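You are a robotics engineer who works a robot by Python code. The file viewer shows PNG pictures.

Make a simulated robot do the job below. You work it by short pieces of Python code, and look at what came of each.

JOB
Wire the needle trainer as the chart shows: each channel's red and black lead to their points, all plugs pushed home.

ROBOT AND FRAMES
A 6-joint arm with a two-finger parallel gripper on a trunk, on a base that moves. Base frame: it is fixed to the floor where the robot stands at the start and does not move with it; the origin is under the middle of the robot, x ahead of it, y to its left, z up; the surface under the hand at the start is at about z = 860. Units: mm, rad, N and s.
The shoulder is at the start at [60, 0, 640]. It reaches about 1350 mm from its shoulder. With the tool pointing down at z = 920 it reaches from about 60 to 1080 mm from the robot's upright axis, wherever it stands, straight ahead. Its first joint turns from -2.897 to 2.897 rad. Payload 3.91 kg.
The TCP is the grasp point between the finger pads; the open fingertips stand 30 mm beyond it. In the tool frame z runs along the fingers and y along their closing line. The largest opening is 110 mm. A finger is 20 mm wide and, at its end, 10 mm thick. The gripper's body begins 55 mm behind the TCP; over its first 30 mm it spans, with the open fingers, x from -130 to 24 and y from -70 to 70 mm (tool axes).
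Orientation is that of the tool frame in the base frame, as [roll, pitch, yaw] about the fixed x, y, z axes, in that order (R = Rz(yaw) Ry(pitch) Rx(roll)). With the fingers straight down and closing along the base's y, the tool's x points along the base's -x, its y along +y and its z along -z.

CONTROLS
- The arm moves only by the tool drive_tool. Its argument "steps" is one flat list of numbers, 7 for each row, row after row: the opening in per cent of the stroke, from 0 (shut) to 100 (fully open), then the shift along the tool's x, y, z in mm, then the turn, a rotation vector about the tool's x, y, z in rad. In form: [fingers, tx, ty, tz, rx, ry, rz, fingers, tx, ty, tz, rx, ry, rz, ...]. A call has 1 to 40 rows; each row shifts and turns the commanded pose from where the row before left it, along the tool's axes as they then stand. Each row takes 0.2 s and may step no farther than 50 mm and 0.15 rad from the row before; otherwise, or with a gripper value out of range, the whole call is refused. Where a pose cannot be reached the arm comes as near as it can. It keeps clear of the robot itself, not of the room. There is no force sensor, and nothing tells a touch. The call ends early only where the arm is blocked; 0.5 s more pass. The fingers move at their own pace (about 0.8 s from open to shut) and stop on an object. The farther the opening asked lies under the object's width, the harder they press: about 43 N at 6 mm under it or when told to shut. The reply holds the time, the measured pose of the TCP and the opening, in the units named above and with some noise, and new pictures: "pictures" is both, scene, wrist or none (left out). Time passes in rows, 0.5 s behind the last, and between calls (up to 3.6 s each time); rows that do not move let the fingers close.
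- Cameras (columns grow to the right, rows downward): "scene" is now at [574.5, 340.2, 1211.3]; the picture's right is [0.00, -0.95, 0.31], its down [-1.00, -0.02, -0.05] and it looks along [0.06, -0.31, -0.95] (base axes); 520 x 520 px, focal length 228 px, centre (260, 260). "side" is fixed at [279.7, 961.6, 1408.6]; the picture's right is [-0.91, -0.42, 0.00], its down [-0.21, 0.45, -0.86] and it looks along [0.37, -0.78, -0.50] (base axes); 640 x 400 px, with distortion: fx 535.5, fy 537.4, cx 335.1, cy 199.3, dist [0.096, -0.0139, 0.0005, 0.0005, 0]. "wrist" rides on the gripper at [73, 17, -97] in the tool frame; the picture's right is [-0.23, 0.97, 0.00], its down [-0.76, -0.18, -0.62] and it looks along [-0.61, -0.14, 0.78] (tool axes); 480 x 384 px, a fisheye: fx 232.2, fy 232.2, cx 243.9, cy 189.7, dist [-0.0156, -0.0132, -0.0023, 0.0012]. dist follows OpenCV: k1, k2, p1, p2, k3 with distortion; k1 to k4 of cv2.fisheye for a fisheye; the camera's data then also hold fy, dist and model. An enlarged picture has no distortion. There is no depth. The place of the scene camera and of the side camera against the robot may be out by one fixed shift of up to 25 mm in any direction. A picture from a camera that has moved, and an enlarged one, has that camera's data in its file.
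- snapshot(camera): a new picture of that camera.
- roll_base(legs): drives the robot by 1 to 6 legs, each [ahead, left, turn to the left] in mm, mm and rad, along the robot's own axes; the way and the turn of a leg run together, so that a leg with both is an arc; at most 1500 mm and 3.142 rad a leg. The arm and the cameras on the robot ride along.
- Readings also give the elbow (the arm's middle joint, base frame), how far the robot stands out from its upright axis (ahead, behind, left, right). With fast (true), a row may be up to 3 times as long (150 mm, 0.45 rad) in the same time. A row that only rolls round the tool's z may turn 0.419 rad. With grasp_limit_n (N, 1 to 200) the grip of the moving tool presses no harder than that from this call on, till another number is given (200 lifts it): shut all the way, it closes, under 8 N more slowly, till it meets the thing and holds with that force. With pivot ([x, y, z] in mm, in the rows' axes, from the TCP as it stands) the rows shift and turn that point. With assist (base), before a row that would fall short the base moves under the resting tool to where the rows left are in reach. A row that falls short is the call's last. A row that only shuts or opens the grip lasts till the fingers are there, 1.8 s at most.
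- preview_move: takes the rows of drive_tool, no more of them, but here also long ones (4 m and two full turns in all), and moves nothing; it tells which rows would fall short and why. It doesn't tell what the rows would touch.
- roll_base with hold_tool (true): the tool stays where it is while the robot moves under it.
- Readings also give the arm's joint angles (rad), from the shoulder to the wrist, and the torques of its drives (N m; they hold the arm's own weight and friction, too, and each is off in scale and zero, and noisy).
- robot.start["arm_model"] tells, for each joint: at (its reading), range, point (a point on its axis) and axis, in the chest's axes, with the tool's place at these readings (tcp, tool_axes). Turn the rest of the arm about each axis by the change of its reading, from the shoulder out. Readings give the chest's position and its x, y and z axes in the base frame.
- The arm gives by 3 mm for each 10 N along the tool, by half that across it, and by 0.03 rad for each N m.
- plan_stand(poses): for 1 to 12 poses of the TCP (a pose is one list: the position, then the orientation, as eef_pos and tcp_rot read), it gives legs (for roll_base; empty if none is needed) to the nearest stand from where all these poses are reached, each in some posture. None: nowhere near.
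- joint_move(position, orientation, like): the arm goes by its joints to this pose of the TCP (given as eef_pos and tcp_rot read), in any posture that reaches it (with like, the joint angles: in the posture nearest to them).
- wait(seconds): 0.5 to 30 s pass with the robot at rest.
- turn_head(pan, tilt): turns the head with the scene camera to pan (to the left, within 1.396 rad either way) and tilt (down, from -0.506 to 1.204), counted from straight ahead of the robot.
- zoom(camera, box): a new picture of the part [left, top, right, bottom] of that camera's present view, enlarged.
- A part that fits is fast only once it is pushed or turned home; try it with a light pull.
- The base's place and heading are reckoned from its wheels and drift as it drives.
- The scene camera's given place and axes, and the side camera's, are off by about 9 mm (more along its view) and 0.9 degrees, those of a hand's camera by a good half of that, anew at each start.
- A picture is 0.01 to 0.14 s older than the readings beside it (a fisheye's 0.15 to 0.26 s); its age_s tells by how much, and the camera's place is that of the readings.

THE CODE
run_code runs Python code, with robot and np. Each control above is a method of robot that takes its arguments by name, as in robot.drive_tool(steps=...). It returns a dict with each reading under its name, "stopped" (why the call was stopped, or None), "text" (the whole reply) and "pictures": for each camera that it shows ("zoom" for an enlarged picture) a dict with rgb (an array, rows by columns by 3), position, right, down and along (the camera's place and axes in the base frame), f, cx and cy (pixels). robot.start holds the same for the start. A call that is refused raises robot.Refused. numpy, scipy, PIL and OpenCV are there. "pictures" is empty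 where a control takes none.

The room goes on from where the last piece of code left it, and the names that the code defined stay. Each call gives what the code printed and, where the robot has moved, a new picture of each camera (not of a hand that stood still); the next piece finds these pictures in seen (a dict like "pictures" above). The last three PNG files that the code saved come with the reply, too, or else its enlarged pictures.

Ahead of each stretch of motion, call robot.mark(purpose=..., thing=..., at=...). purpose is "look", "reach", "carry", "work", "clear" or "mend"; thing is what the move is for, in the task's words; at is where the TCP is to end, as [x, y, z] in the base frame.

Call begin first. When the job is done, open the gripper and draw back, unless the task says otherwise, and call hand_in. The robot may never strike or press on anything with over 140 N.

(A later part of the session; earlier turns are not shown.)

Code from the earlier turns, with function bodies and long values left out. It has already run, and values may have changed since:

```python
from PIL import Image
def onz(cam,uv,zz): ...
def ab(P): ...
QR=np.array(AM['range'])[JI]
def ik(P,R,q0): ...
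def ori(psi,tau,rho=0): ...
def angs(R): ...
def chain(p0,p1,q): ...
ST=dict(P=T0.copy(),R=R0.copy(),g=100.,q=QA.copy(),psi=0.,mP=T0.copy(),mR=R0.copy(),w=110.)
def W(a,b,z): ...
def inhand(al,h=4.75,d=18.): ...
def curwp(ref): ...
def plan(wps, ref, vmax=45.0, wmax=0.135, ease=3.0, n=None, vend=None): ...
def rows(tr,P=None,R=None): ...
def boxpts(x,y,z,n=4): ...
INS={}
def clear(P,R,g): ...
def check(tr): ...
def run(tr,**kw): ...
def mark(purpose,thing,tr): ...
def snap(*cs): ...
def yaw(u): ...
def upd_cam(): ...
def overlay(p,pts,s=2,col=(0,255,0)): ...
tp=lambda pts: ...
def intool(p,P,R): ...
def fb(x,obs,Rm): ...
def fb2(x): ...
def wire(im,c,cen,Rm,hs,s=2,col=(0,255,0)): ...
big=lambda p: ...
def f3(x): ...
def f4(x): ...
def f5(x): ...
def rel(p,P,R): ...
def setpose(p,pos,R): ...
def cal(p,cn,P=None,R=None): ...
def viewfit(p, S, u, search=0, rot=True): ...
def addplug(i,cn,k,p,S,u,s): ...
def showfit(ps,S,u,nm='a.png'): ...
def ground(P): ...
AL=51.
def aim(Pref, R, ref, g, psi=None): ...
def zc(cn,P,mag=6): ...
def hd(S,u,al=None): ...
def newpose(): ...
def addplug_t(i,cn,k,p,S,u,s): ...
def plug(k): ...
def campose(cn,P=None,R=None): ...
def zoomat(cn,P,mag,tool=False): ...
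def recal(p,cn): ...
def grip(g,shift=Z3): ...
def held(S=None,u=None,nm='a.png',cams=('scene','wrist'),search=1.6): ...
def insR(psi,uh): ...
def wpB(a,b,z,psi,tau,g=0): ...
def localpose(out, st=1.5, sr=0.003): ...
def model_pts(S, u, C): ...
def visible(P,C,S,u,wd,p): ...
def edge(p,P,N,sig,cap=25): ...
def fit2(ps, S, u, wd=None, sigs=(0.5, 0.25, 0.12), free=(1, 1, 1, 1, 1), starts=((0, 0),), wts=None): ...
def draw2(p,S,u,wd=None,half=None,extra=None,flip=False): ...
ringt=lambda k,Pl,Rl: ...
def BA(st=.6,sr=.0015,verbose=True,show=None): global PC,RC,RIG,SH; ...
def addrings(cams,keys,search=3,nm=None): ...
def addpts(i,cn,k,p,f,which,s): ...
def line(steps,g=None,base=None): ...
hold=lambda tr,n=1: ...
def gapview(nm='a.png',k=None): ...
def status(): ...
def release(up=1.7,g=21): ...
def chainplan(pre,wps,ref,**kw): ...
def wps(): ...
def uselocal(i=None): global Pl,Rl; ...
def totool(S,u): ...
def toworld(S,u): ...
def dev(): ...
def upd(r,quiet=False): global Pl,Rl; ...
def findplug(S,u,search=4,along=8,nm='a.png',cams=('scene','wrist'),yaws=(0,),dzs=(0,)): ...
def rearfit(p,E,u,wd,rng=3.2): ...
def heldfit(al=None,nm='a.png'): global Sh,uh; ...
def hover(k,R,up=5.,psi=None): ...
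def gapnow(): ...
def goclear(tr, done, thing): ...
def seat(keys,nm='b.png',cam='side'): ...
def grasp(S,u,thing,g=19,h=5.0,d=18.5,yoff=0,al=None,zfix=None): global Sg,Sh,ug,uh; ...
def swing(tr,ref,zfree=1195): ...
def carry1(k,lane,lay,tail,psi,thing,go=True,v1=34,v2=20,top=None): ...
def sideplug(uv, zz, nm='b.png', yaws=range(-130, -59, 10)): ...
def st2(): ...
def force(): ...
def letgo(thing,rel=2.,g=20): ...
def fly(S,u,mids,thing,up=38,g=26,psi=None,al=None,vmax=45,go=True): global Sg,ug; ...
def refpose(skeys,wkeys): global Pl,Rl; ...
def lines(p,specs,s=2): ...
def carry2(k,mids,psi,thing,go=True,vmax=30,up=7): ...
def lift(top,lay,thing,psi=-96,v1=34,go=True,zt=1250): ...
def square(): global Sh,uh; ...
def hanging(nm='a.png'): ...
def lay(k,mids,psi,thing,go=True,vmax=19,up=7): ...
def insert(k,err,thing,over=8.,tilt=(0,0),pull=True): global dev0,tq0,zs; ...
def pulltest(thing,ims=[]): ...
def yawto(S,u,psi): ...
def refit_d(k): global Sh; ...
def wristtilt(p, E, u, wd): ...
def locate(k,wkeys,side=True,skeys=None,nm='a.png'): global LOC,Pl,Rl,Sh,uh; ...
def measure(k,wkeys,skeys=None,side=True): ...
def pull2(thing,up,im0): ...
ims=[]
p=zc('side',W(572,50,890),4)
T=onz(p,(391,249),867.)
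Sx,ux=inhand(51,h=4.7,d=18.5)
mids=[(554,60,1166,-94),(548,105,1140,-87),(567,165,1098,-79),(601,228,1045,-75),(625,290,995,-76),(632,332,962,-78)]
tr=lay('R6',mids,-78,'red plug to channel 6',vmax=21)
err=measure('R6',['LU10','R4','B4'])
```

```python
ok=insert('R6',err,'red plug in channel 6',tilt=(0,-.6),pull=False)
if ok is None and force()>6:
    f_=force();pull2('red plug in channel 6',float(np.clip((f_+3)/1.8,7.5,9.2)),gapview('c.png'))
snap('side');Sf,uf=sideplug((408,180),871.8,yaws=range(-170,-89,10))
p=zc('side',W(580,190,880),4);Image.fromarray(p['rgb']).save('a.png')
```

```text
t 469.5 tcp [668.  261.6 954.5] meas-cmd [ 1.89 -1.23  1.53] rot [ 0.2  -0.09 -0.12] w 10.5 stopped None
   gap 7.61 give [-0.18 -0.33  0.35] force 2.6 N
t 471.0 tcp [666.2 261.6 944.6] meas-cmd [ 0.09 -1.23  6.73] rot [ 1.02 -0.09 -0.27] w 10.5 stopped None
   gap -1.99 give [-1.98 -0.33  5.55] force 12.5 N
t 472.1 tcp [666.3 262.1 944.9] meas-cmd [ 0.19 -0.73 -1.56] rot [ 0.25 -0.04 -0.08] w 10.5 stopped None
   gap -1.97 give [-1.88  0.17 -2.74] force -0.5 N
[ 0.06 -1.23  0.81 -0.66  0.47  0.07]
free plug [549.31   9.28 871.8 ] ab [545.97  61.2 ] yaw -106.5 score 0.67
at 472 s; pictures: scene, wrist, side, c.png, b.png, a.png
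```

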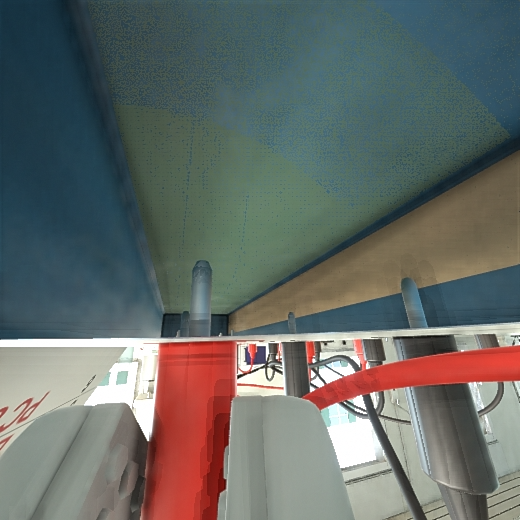

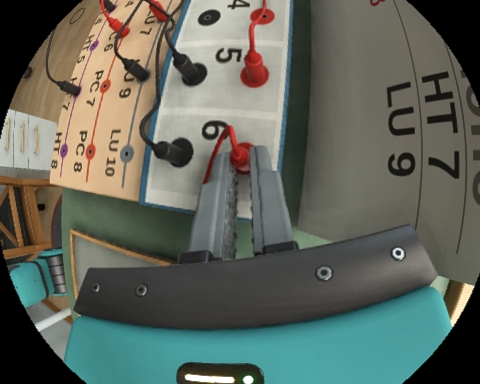

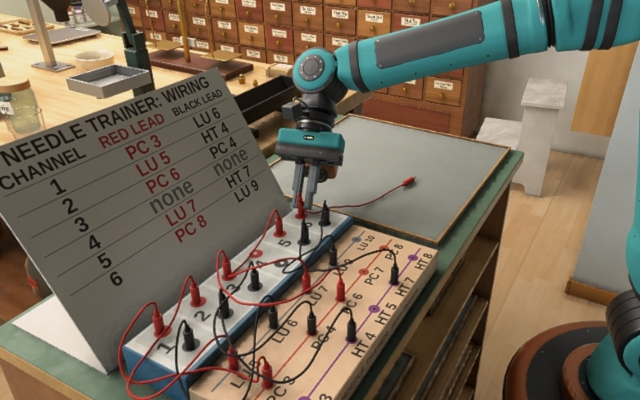

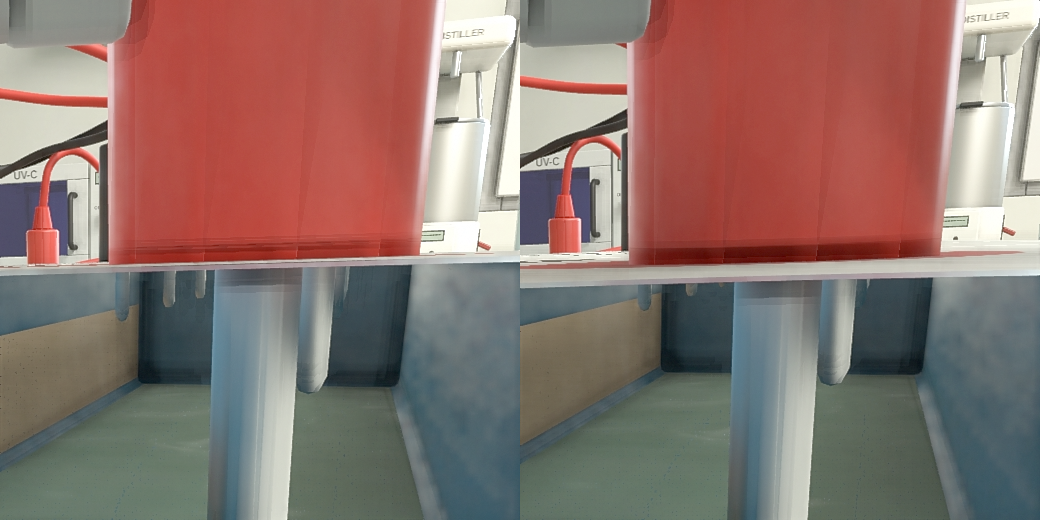

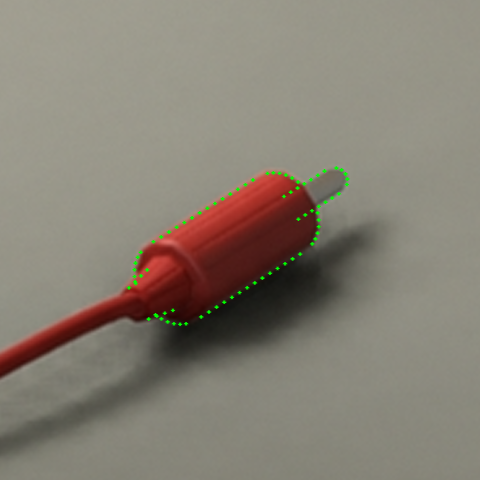

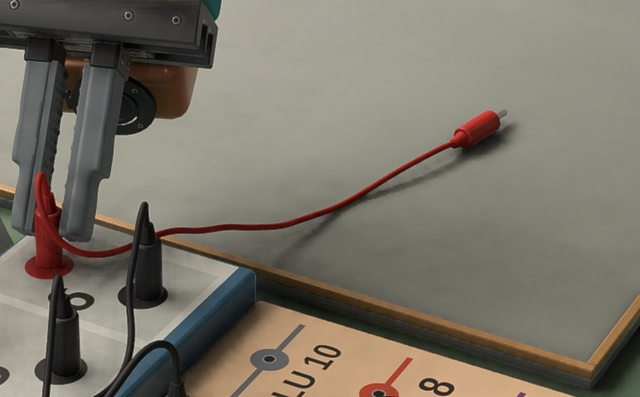

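```python
im0=gapview('c.png')
tr=hold(line([(0,0,1.5)]));mark('work','light pull on the red plug in channel 6',tr);run(tr,pictures='none');st2()
Image.fromarray(np.hstack([im0,gapview('c.png')])).save('c.png')
```

```text
t 472.6 tcp [667.6 262.8 946.5] meas-cmd [ 1.49 -0.03 -1.46] rot [-0.14  0.11 -0.02] w 10.5 stopped None
   gap -0.49 give [-0.58  0.87 -2.64] force -4.6 N
at 473 s; pictures: scene, wrist, side, c.png
```

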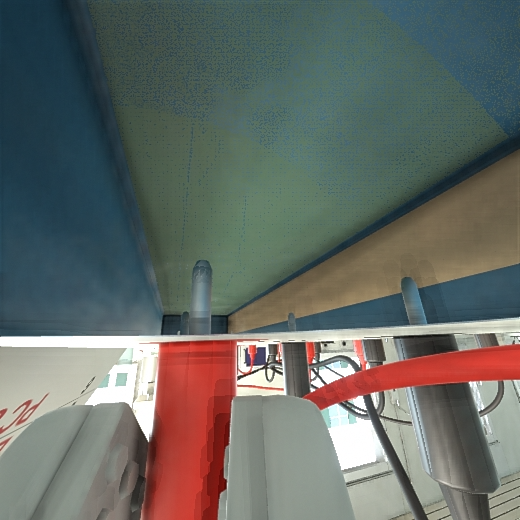

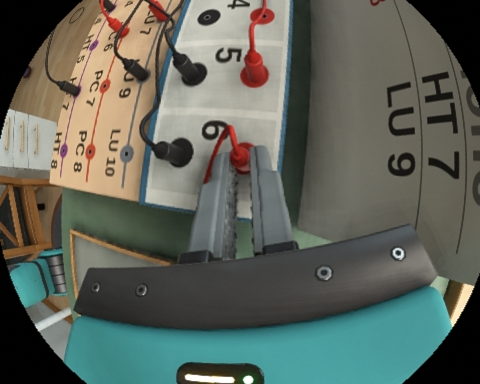

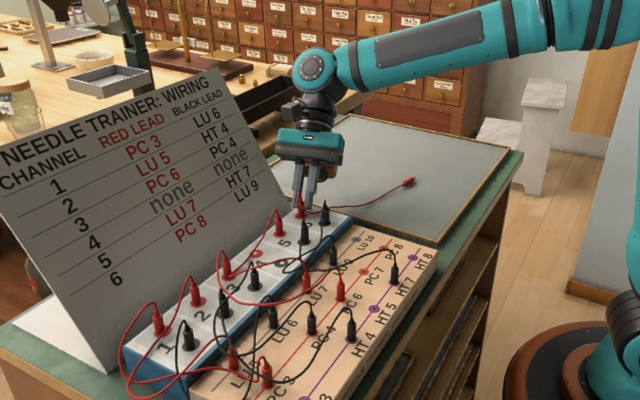

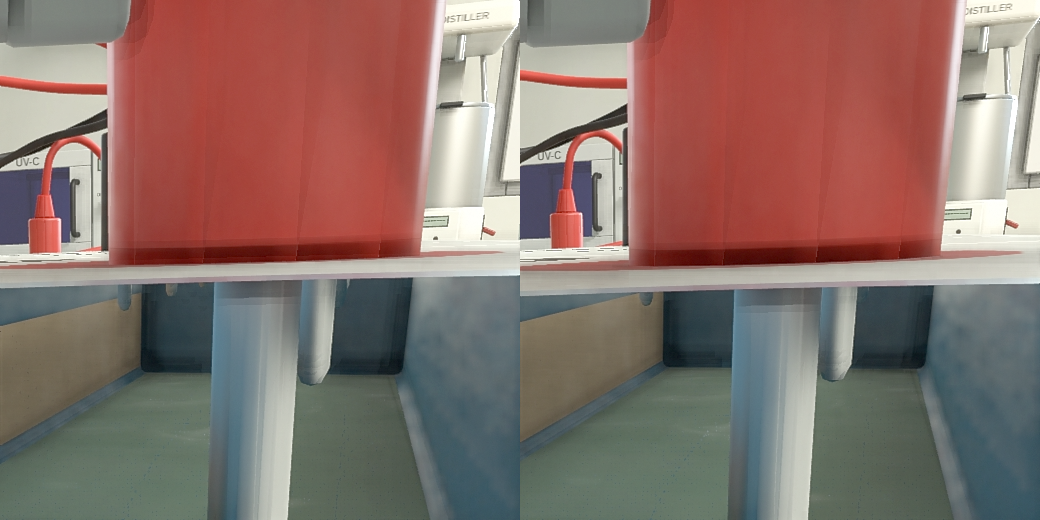

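```python
INS['R6']=1
letgo('red plug in channel 6')
S_,u_=yawto(Sf,uf,-114)
fly(S_,u_,[wpB(615,255,990,-88,14,24),wpB(568,130,968,-105,-30,26)],'free plug of channel 6 red lead',up=34,psi=-114,g=26)
snap('scene','wrist','side');seat(['R6','B6'])
S,u=findplug(Sf,uf,search=4,along=6,yaws=(-4,0,4),dzs=(-1.5,0))
```

```text
t 474.5 tcp [671.4 249.7 983.9] meas-cmd [ 2.69 -0.7   0.49] rot [-0.19  0.1  -0.02] w 21.9 stopped None
18 rows; max step 29.1 mm 0.131 rad; joint margin 0.20 at (15, 4); max dq 0.13 {'body': (38.4, 0), 'head': (46.0, 0), 'cam': (52.1, 17), 'wrist': (65.3, 0), 'fing': (21.3, 0)}
t 478.2 tcp [564.2  43.6 929. ] meas-cmd [ 2.04 -0.9   1.55] rot [-0.11  0.15 -0.23] w 28.0 stopped None
R6 shoulder above ring -0.1 (side -0.2, score 0.73)
B6 shoulder above ring -0.1 (side 0.2, score 0.79)
plug [548.95   8.62 871.15] ab [545.68  60.51] yaw -107.3 pitch -1.5 score 0.52 mid z 871.54 | h -30.88 d 20.97 y -1.26 pitch -1.6 yaw 6.9
at 478 s; pictures: scene, wrist, side, b.png, a.png
```

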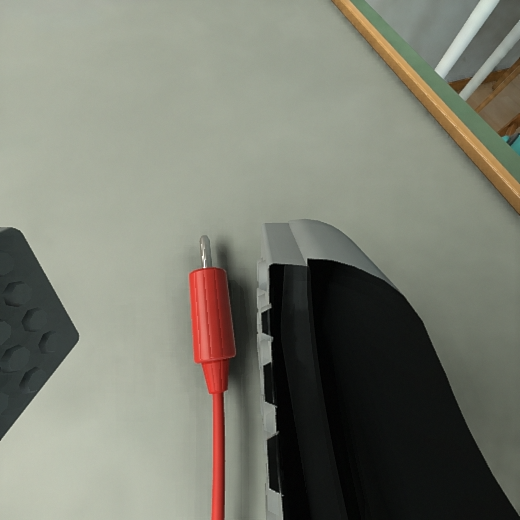

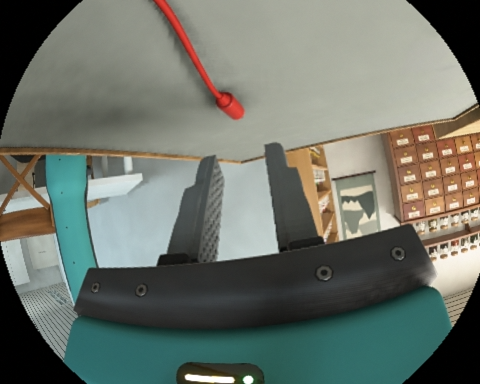

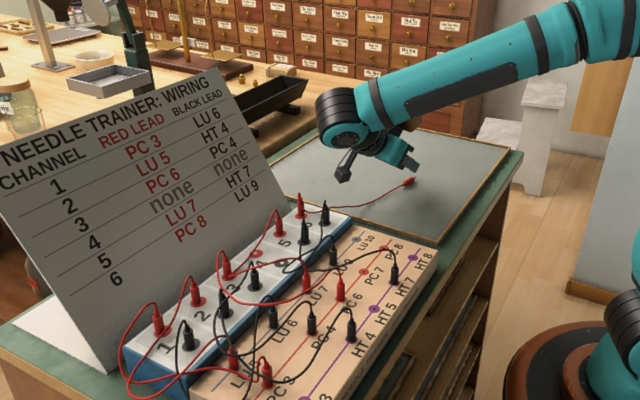

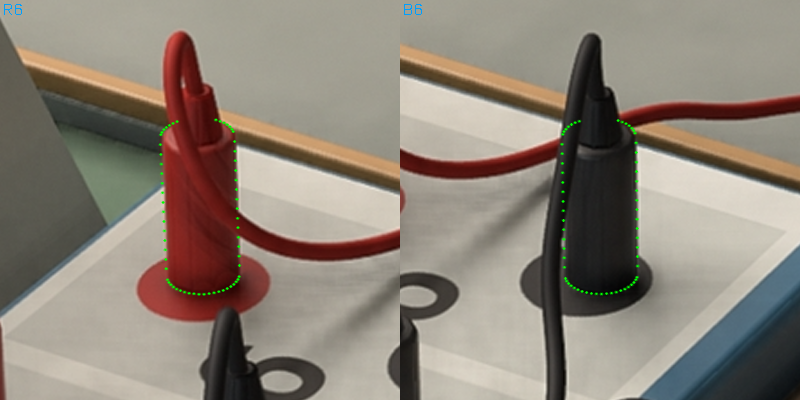

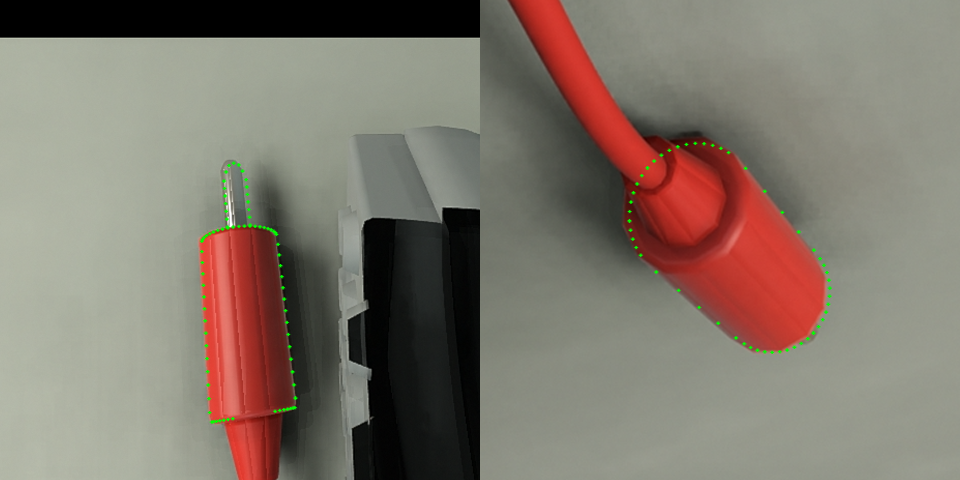

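```python
grasp(*yawto(S+[0,0,.3],u,-114),'free plug of channel 6 red lead',g=21,h=4.6);square()
print(ST['w']);assert 9.7<ST['w']<11.6
mids=[(541,88,955,-114,-33),(518,175,1005,-113,-5),(492,275,1005,-112,24),(479,334,972,-110,None),(476,343,938,-110,None)]
tr=carry2('PC8',mids,-110,'red plug to PC8',vmax=30)
err=measure('PC8',['PC7','LU10','HT8'])
```

```text
6 rows; max step 9.8 mm 0.002 rad; joint margin 0.20 at (0, 4); max dq 0.02 {'body': (42.3, 5), 'head': (93.4, 5), 'cam': (17.4, 5), 'wrist': (61.9, 5), 'fing': (-0.4, 5)}
t 480.9 tcp [560.8  42.4 892.4] meas-cmd [ 1.29 -0.27  0.01] rot [-0.16  0.03 -0.12] w 10.4 stopped None
rear h 5.48 d 18.50 y 0.13 pitch -0.0 yaw 0.0 0.73 
held h 5.68 d 17.49 y 0.07 pitch 0.8 yaw -0.8 0.66
10.4
21 rows; max step 29.7 mm 0.134 rad; joint margin 0.25 at (2, 4); max dq 0.13 {'body': (46.3, 0), 'head': (57.3, 20), 'cam': (21.7, 0), 'wrist': (65.9, 0), 'fing': (3.2, 0)}
t 485.2 tcp [499.7 276.3 952.6] meas-cmd [ 2.41 -1.47  1.11] rot [-0.24  0.18 -0.01] w 10.4 stopped None
[('s', 'PC8', [2.8, 1.4]), ('w', 'PC7', [1.5, -0.1]), ('w', 'LU10', [1.5, -0.5]), ('w', 'HT8', [1.2, -0.2])]
local corr [-1.35  0.41 -1.18] [ 0.12 -0.    0.12] res [0.4 0.7 1.  1. ]
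wrist only: h 5.71 d 17.48 y 0.19 pitch 1.2 yaw 0.0 rear 0.71 tilt 0.44
hand cameras only: tip-socket [-0.55 -0.95  7.54]
side score 0.83 offset [ 0.15 -0.05  0.14]
scene 0.87 joint: h 5.78 d 16.85 y 0.22 pitch 1.1 yaw -0.2 res [0.6 0.  0.3 0.5 0.4 0.6]
tip-socket [-0.54 -0.96  7.55] axis deg [-0.42 -0.18]
at 485 s; pictures: scene, wrist, side, a.png
```

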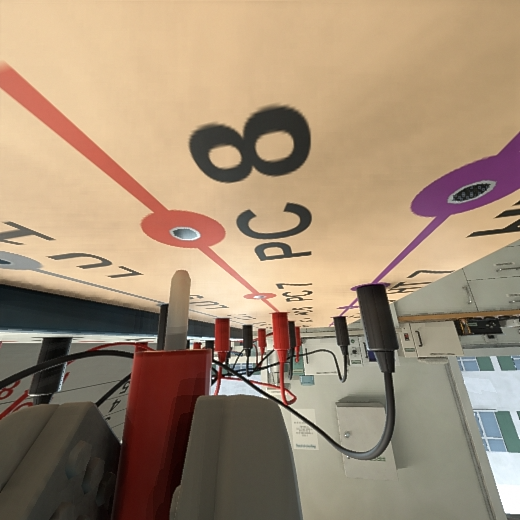

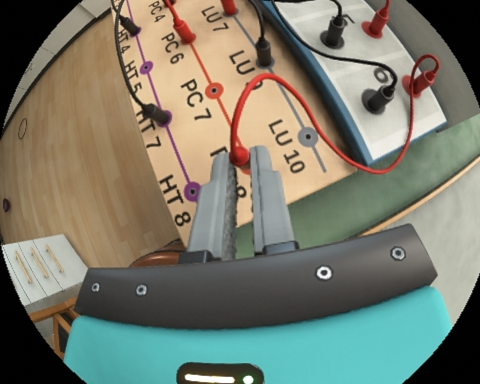

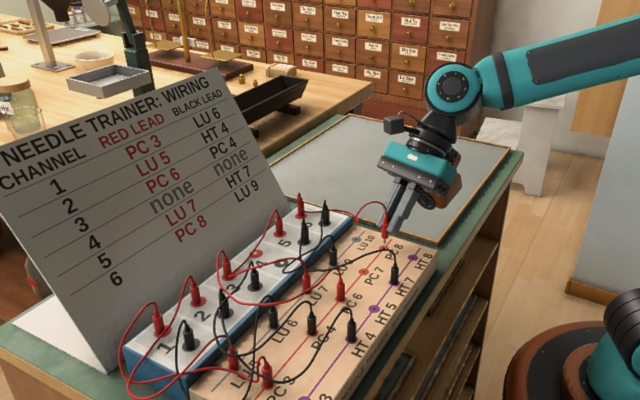

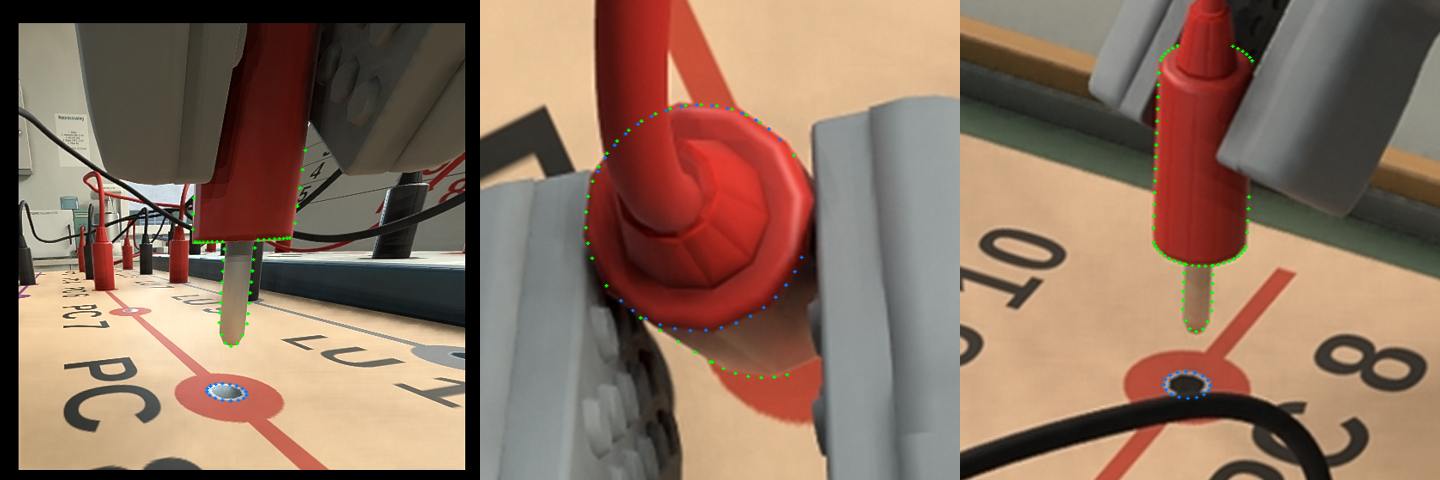

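```python
ok=insert('PC8',err,'red plug in PC8',pull=False)
if ok is None and force()>6:
    f_=force();pull2('red plug in PC8',float(np.clip((f_+3.5)/1.7,8.5,9.7)),gapview('c.png'))
```

```text
t 486.9 tcp [498.9 276.9 936.9] meas-cmd [ 1.07 -1.83 -0.05] rot [-0.23  0.03 -0.07] w 10.4 stopped None
   gap 5.97 give [-1.34 -0.36 -1.15] force 1.6 N
t 488.4 tcp [498.8 276.5 929.7] meas-cmd [ 0.97 -2.23  7.85] rot [ 0.59 -0.4  -0.06] w 10.4 stopped None
   gap -0.89 give [-1.44 -0.76  6.75] force 13.8 N
t 489.5 tcp [498.3 277.5 930.9] meas-cmd [ 0.47 -1.23 -0.65] rot [-0.57  0.11 -0.16] w 10.4 stopped None
   gap -0.16 give [-1.94  0.24 -1.75] force -4.2 N
[-0.55 -2.92 -1.99  0.97 -0.27 -0.07]
at 490 s; pictures: scene, wrist, side, c.png
```

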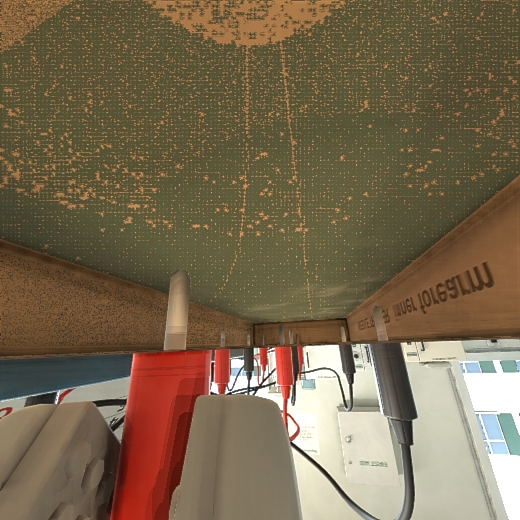

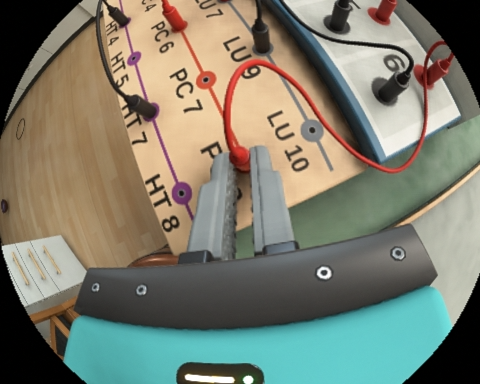

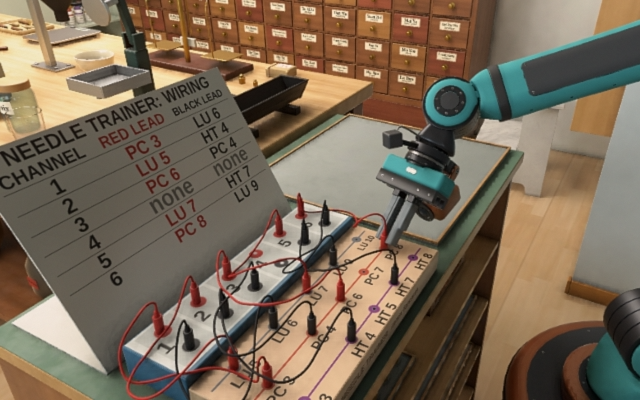

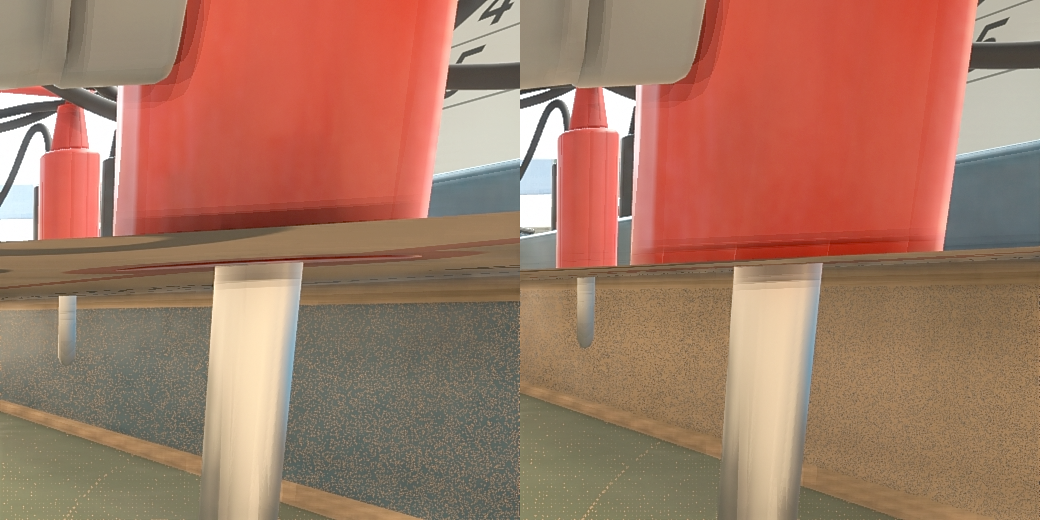

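```python
INS['PC8']=1
letgo('red plug in PC8')
Sg,ug=inhand(AL,h=5.,d=18.5)
tr=hold(plan([wpB(475,300,1010,-106,40,60),wpB(480,235,1110,-100,40,100)],Sg,vmax=34),2);mg,cl=check(tr);assert mg>.02
mark('clear','needle trainer',tr);run(tr,pictures='both')
snap('side','wrist','scene')
seat(['R1','B1','R2','B2','R3','B3','R5','B5','R6','B6'],nm='a.png')
seat(['PC3','LU6','LU5','HT4','PC6','PC4','LU7','HT7','PC8','LU9'],nm='b.png')
p=robot.zoom(camera='side',box=[95,180,455,400])['pictures']['zoom'];Image.fromarray(p['rgb']).resize((1440,int(1440*p['rgb'].shape[0]/p['rgb'].shape[1])),Image.LANCZOS).save('c.png')
```

```text
t 491.6 tcp [494.4 265.  967.3] meas-cmd [ 0.93 -1.66  0.42] rot [-0.12 -0.01 -0.12] w 21.5 stopped None
12 rows; max step 29.3 mm 0.026 rad; joint margin 0.45 at (0, 2); max dq 0.08 {'body': (103.8, 0), 'head': (78.3, 0), 'cam': (164.2, 0), 'wrist': (183.7, 0), 'fing': (21.0, 0)}
t 494.0 tcp [ 497.6  166.  1147.6] meas-cmd [ 1.39 -0.61  2.46] rot [-0.15 -0.13 -0.09] w 108.5 stopped None
R1 shoulder above ring 0.2 (side 0.2, score 0.54)
B1 shoulder above ring -0.6 (side -0.0, score 0.64)
R2 shoulder above ring 0.2 (side -0.0, score 0.56)
B2 shoulder above ring -0.3 (side 0.2, score 0.63)
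R3 shoulder above ring -0.4 (side -0.0, score 0.64)
B3 shoulder above ring -0.4 (side -0.0, score 0.79)
R5 shoulder above ring -0.1 (side -0.0, score 0.72)
B5 shoulder above ring -0.2 (side 0.2, score 0.73)
R6 shoulder above ring 0.0 (side -0.2, score 0.70)
B6 shoulder above ring -0.1 (side 0.2, score 0.80)
PC3 shoulder above ring -0.5 (side 0.2, score 0.56)
LU6 shoulder above ring -0.4 (side -0.0, score 0.81)
LU5 shoulder above ring -0.6 (side -0.0, score 0.61)
HT4 shoulder above ring -0.4 (side -0.0, score 0.86)
PC6 shoulder above ring -0.7 (side -0.0, score 0.77)
PC4 shoulder above ring -0.3 (side -0.0, score 0.87)
LU7 shoulder above ring -0.3 (side -0.0, score 0.80)
HT7 shoulder above ring -0.4 (side -0.0, score 0.96)
PC8 shoulder above ring -1.0 (side 0.2, score 0.72)
LU9 shoulder above ring -0.3 (side 0.2, score 0.82)
at 494 s; pictures: scene, wrist, side, a.png, b.png, c.png
```

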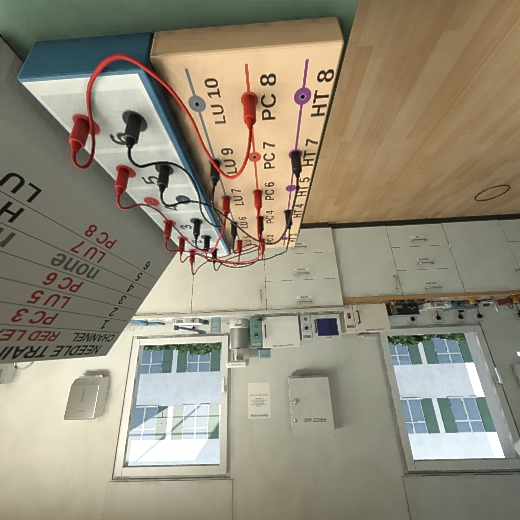

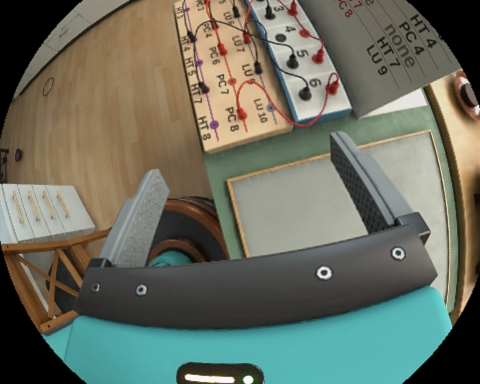

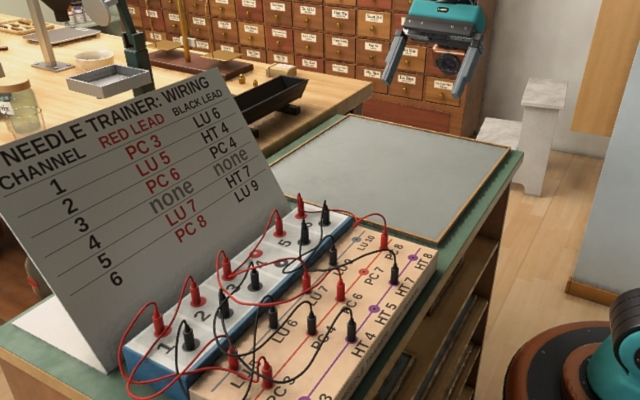

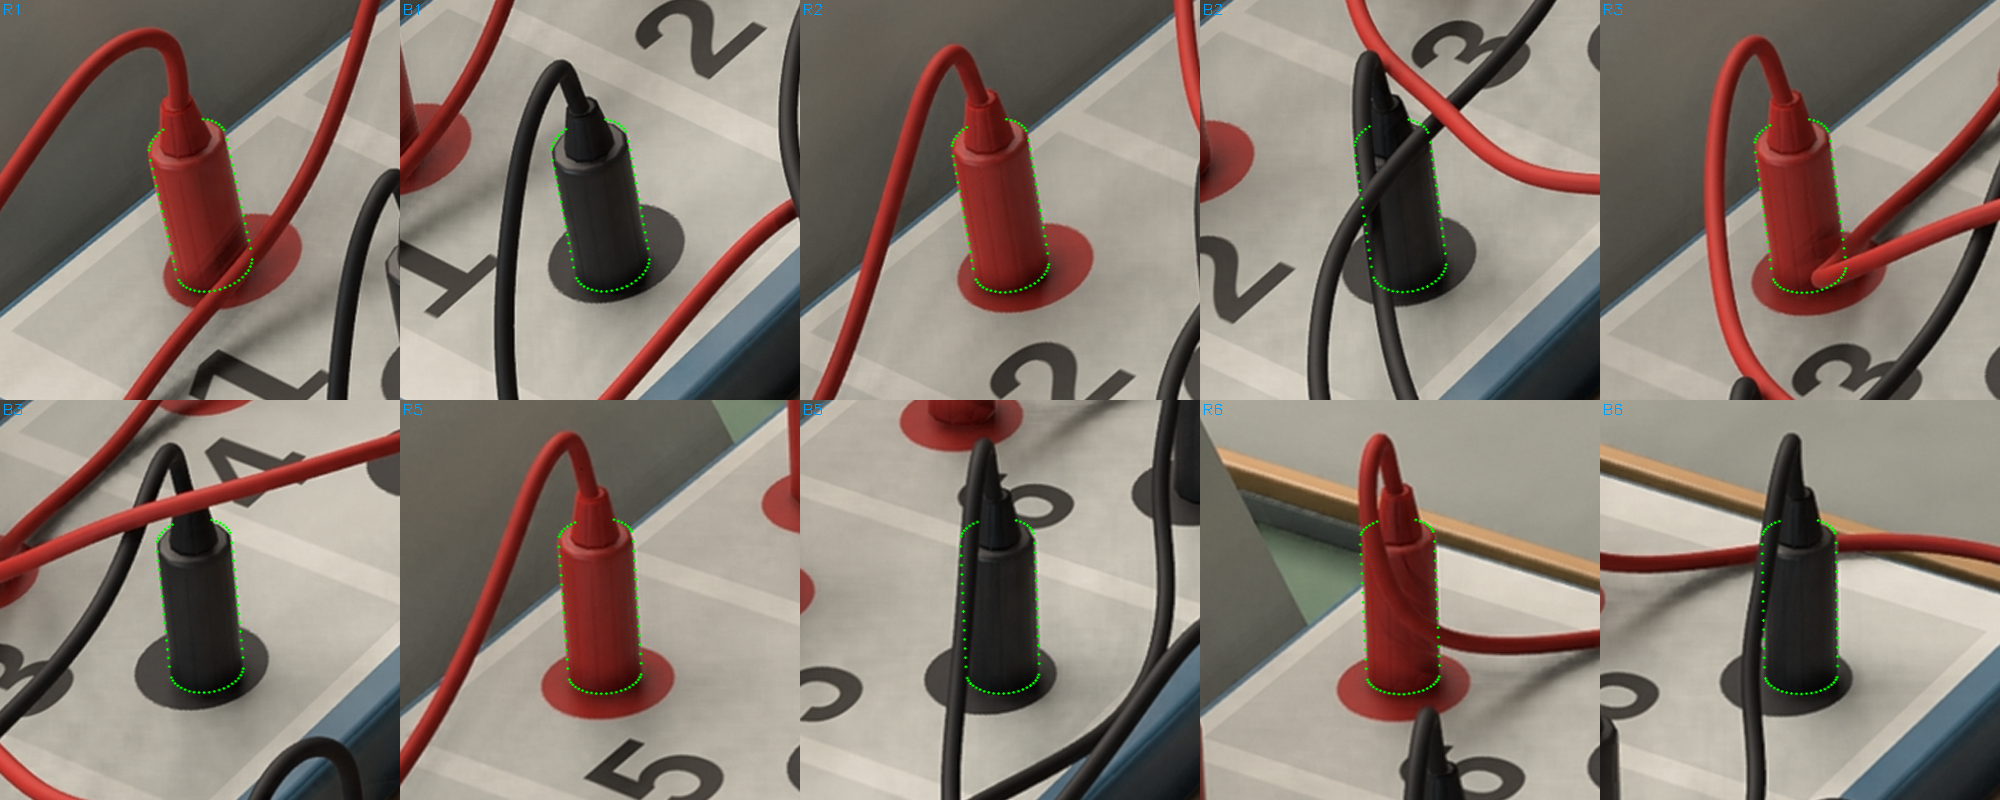

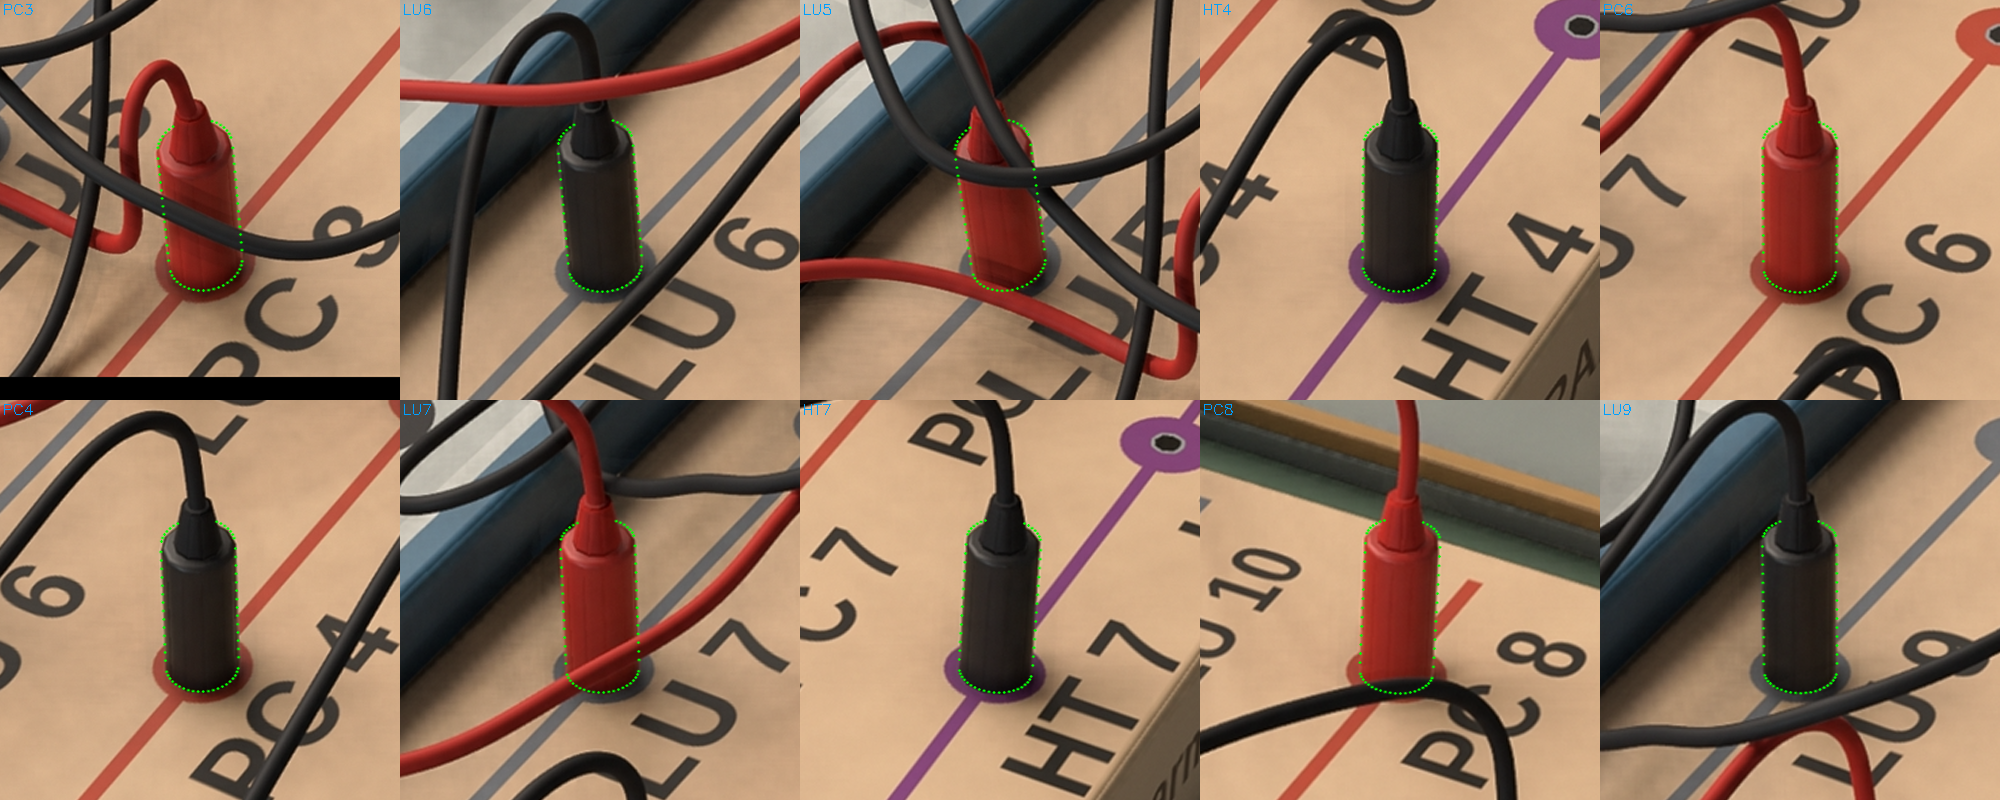

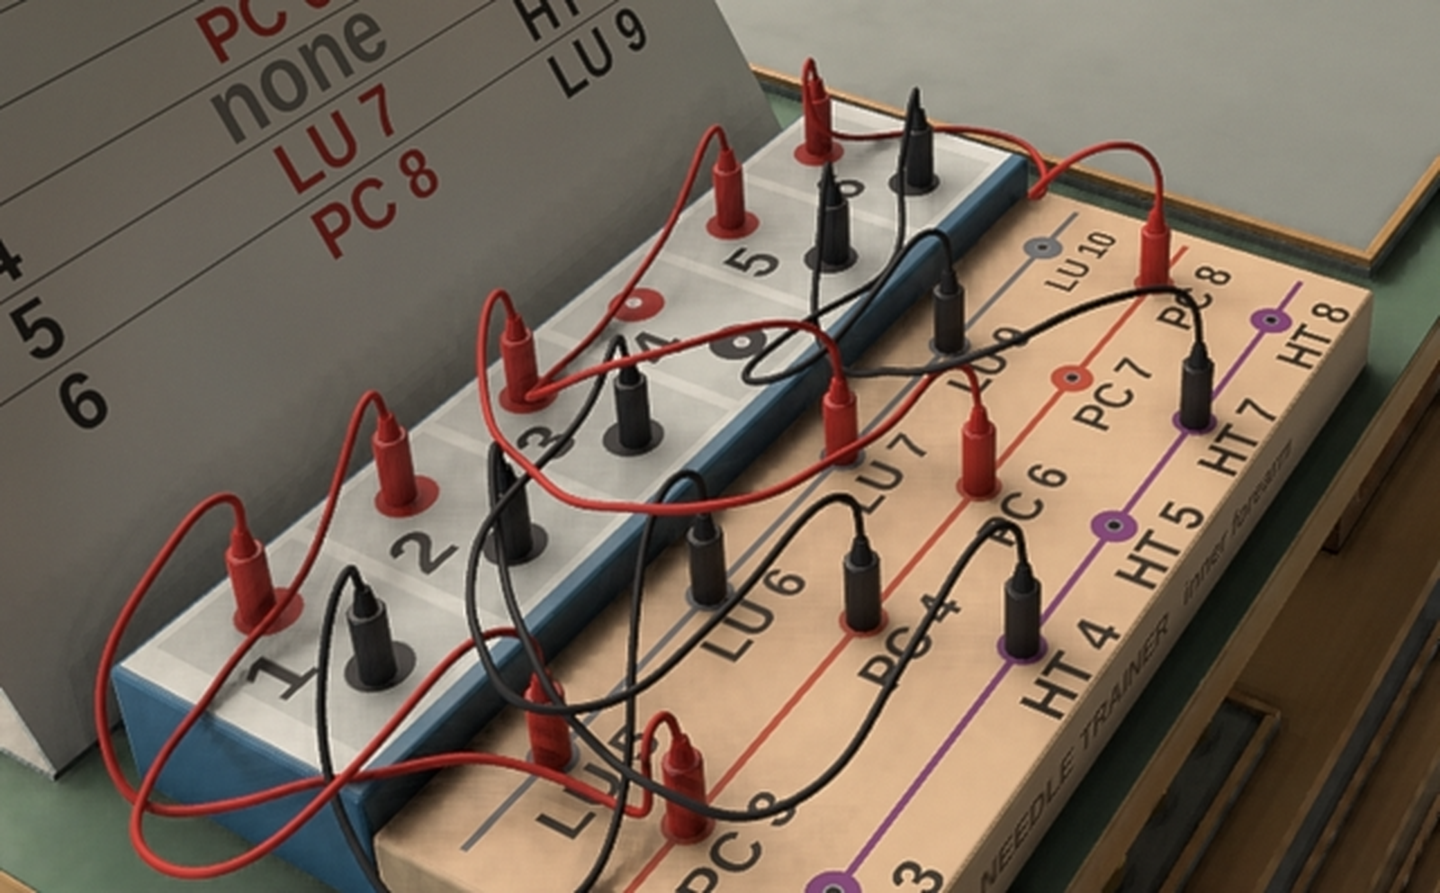

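Request:
hand_in()

```text
Handed in.
```

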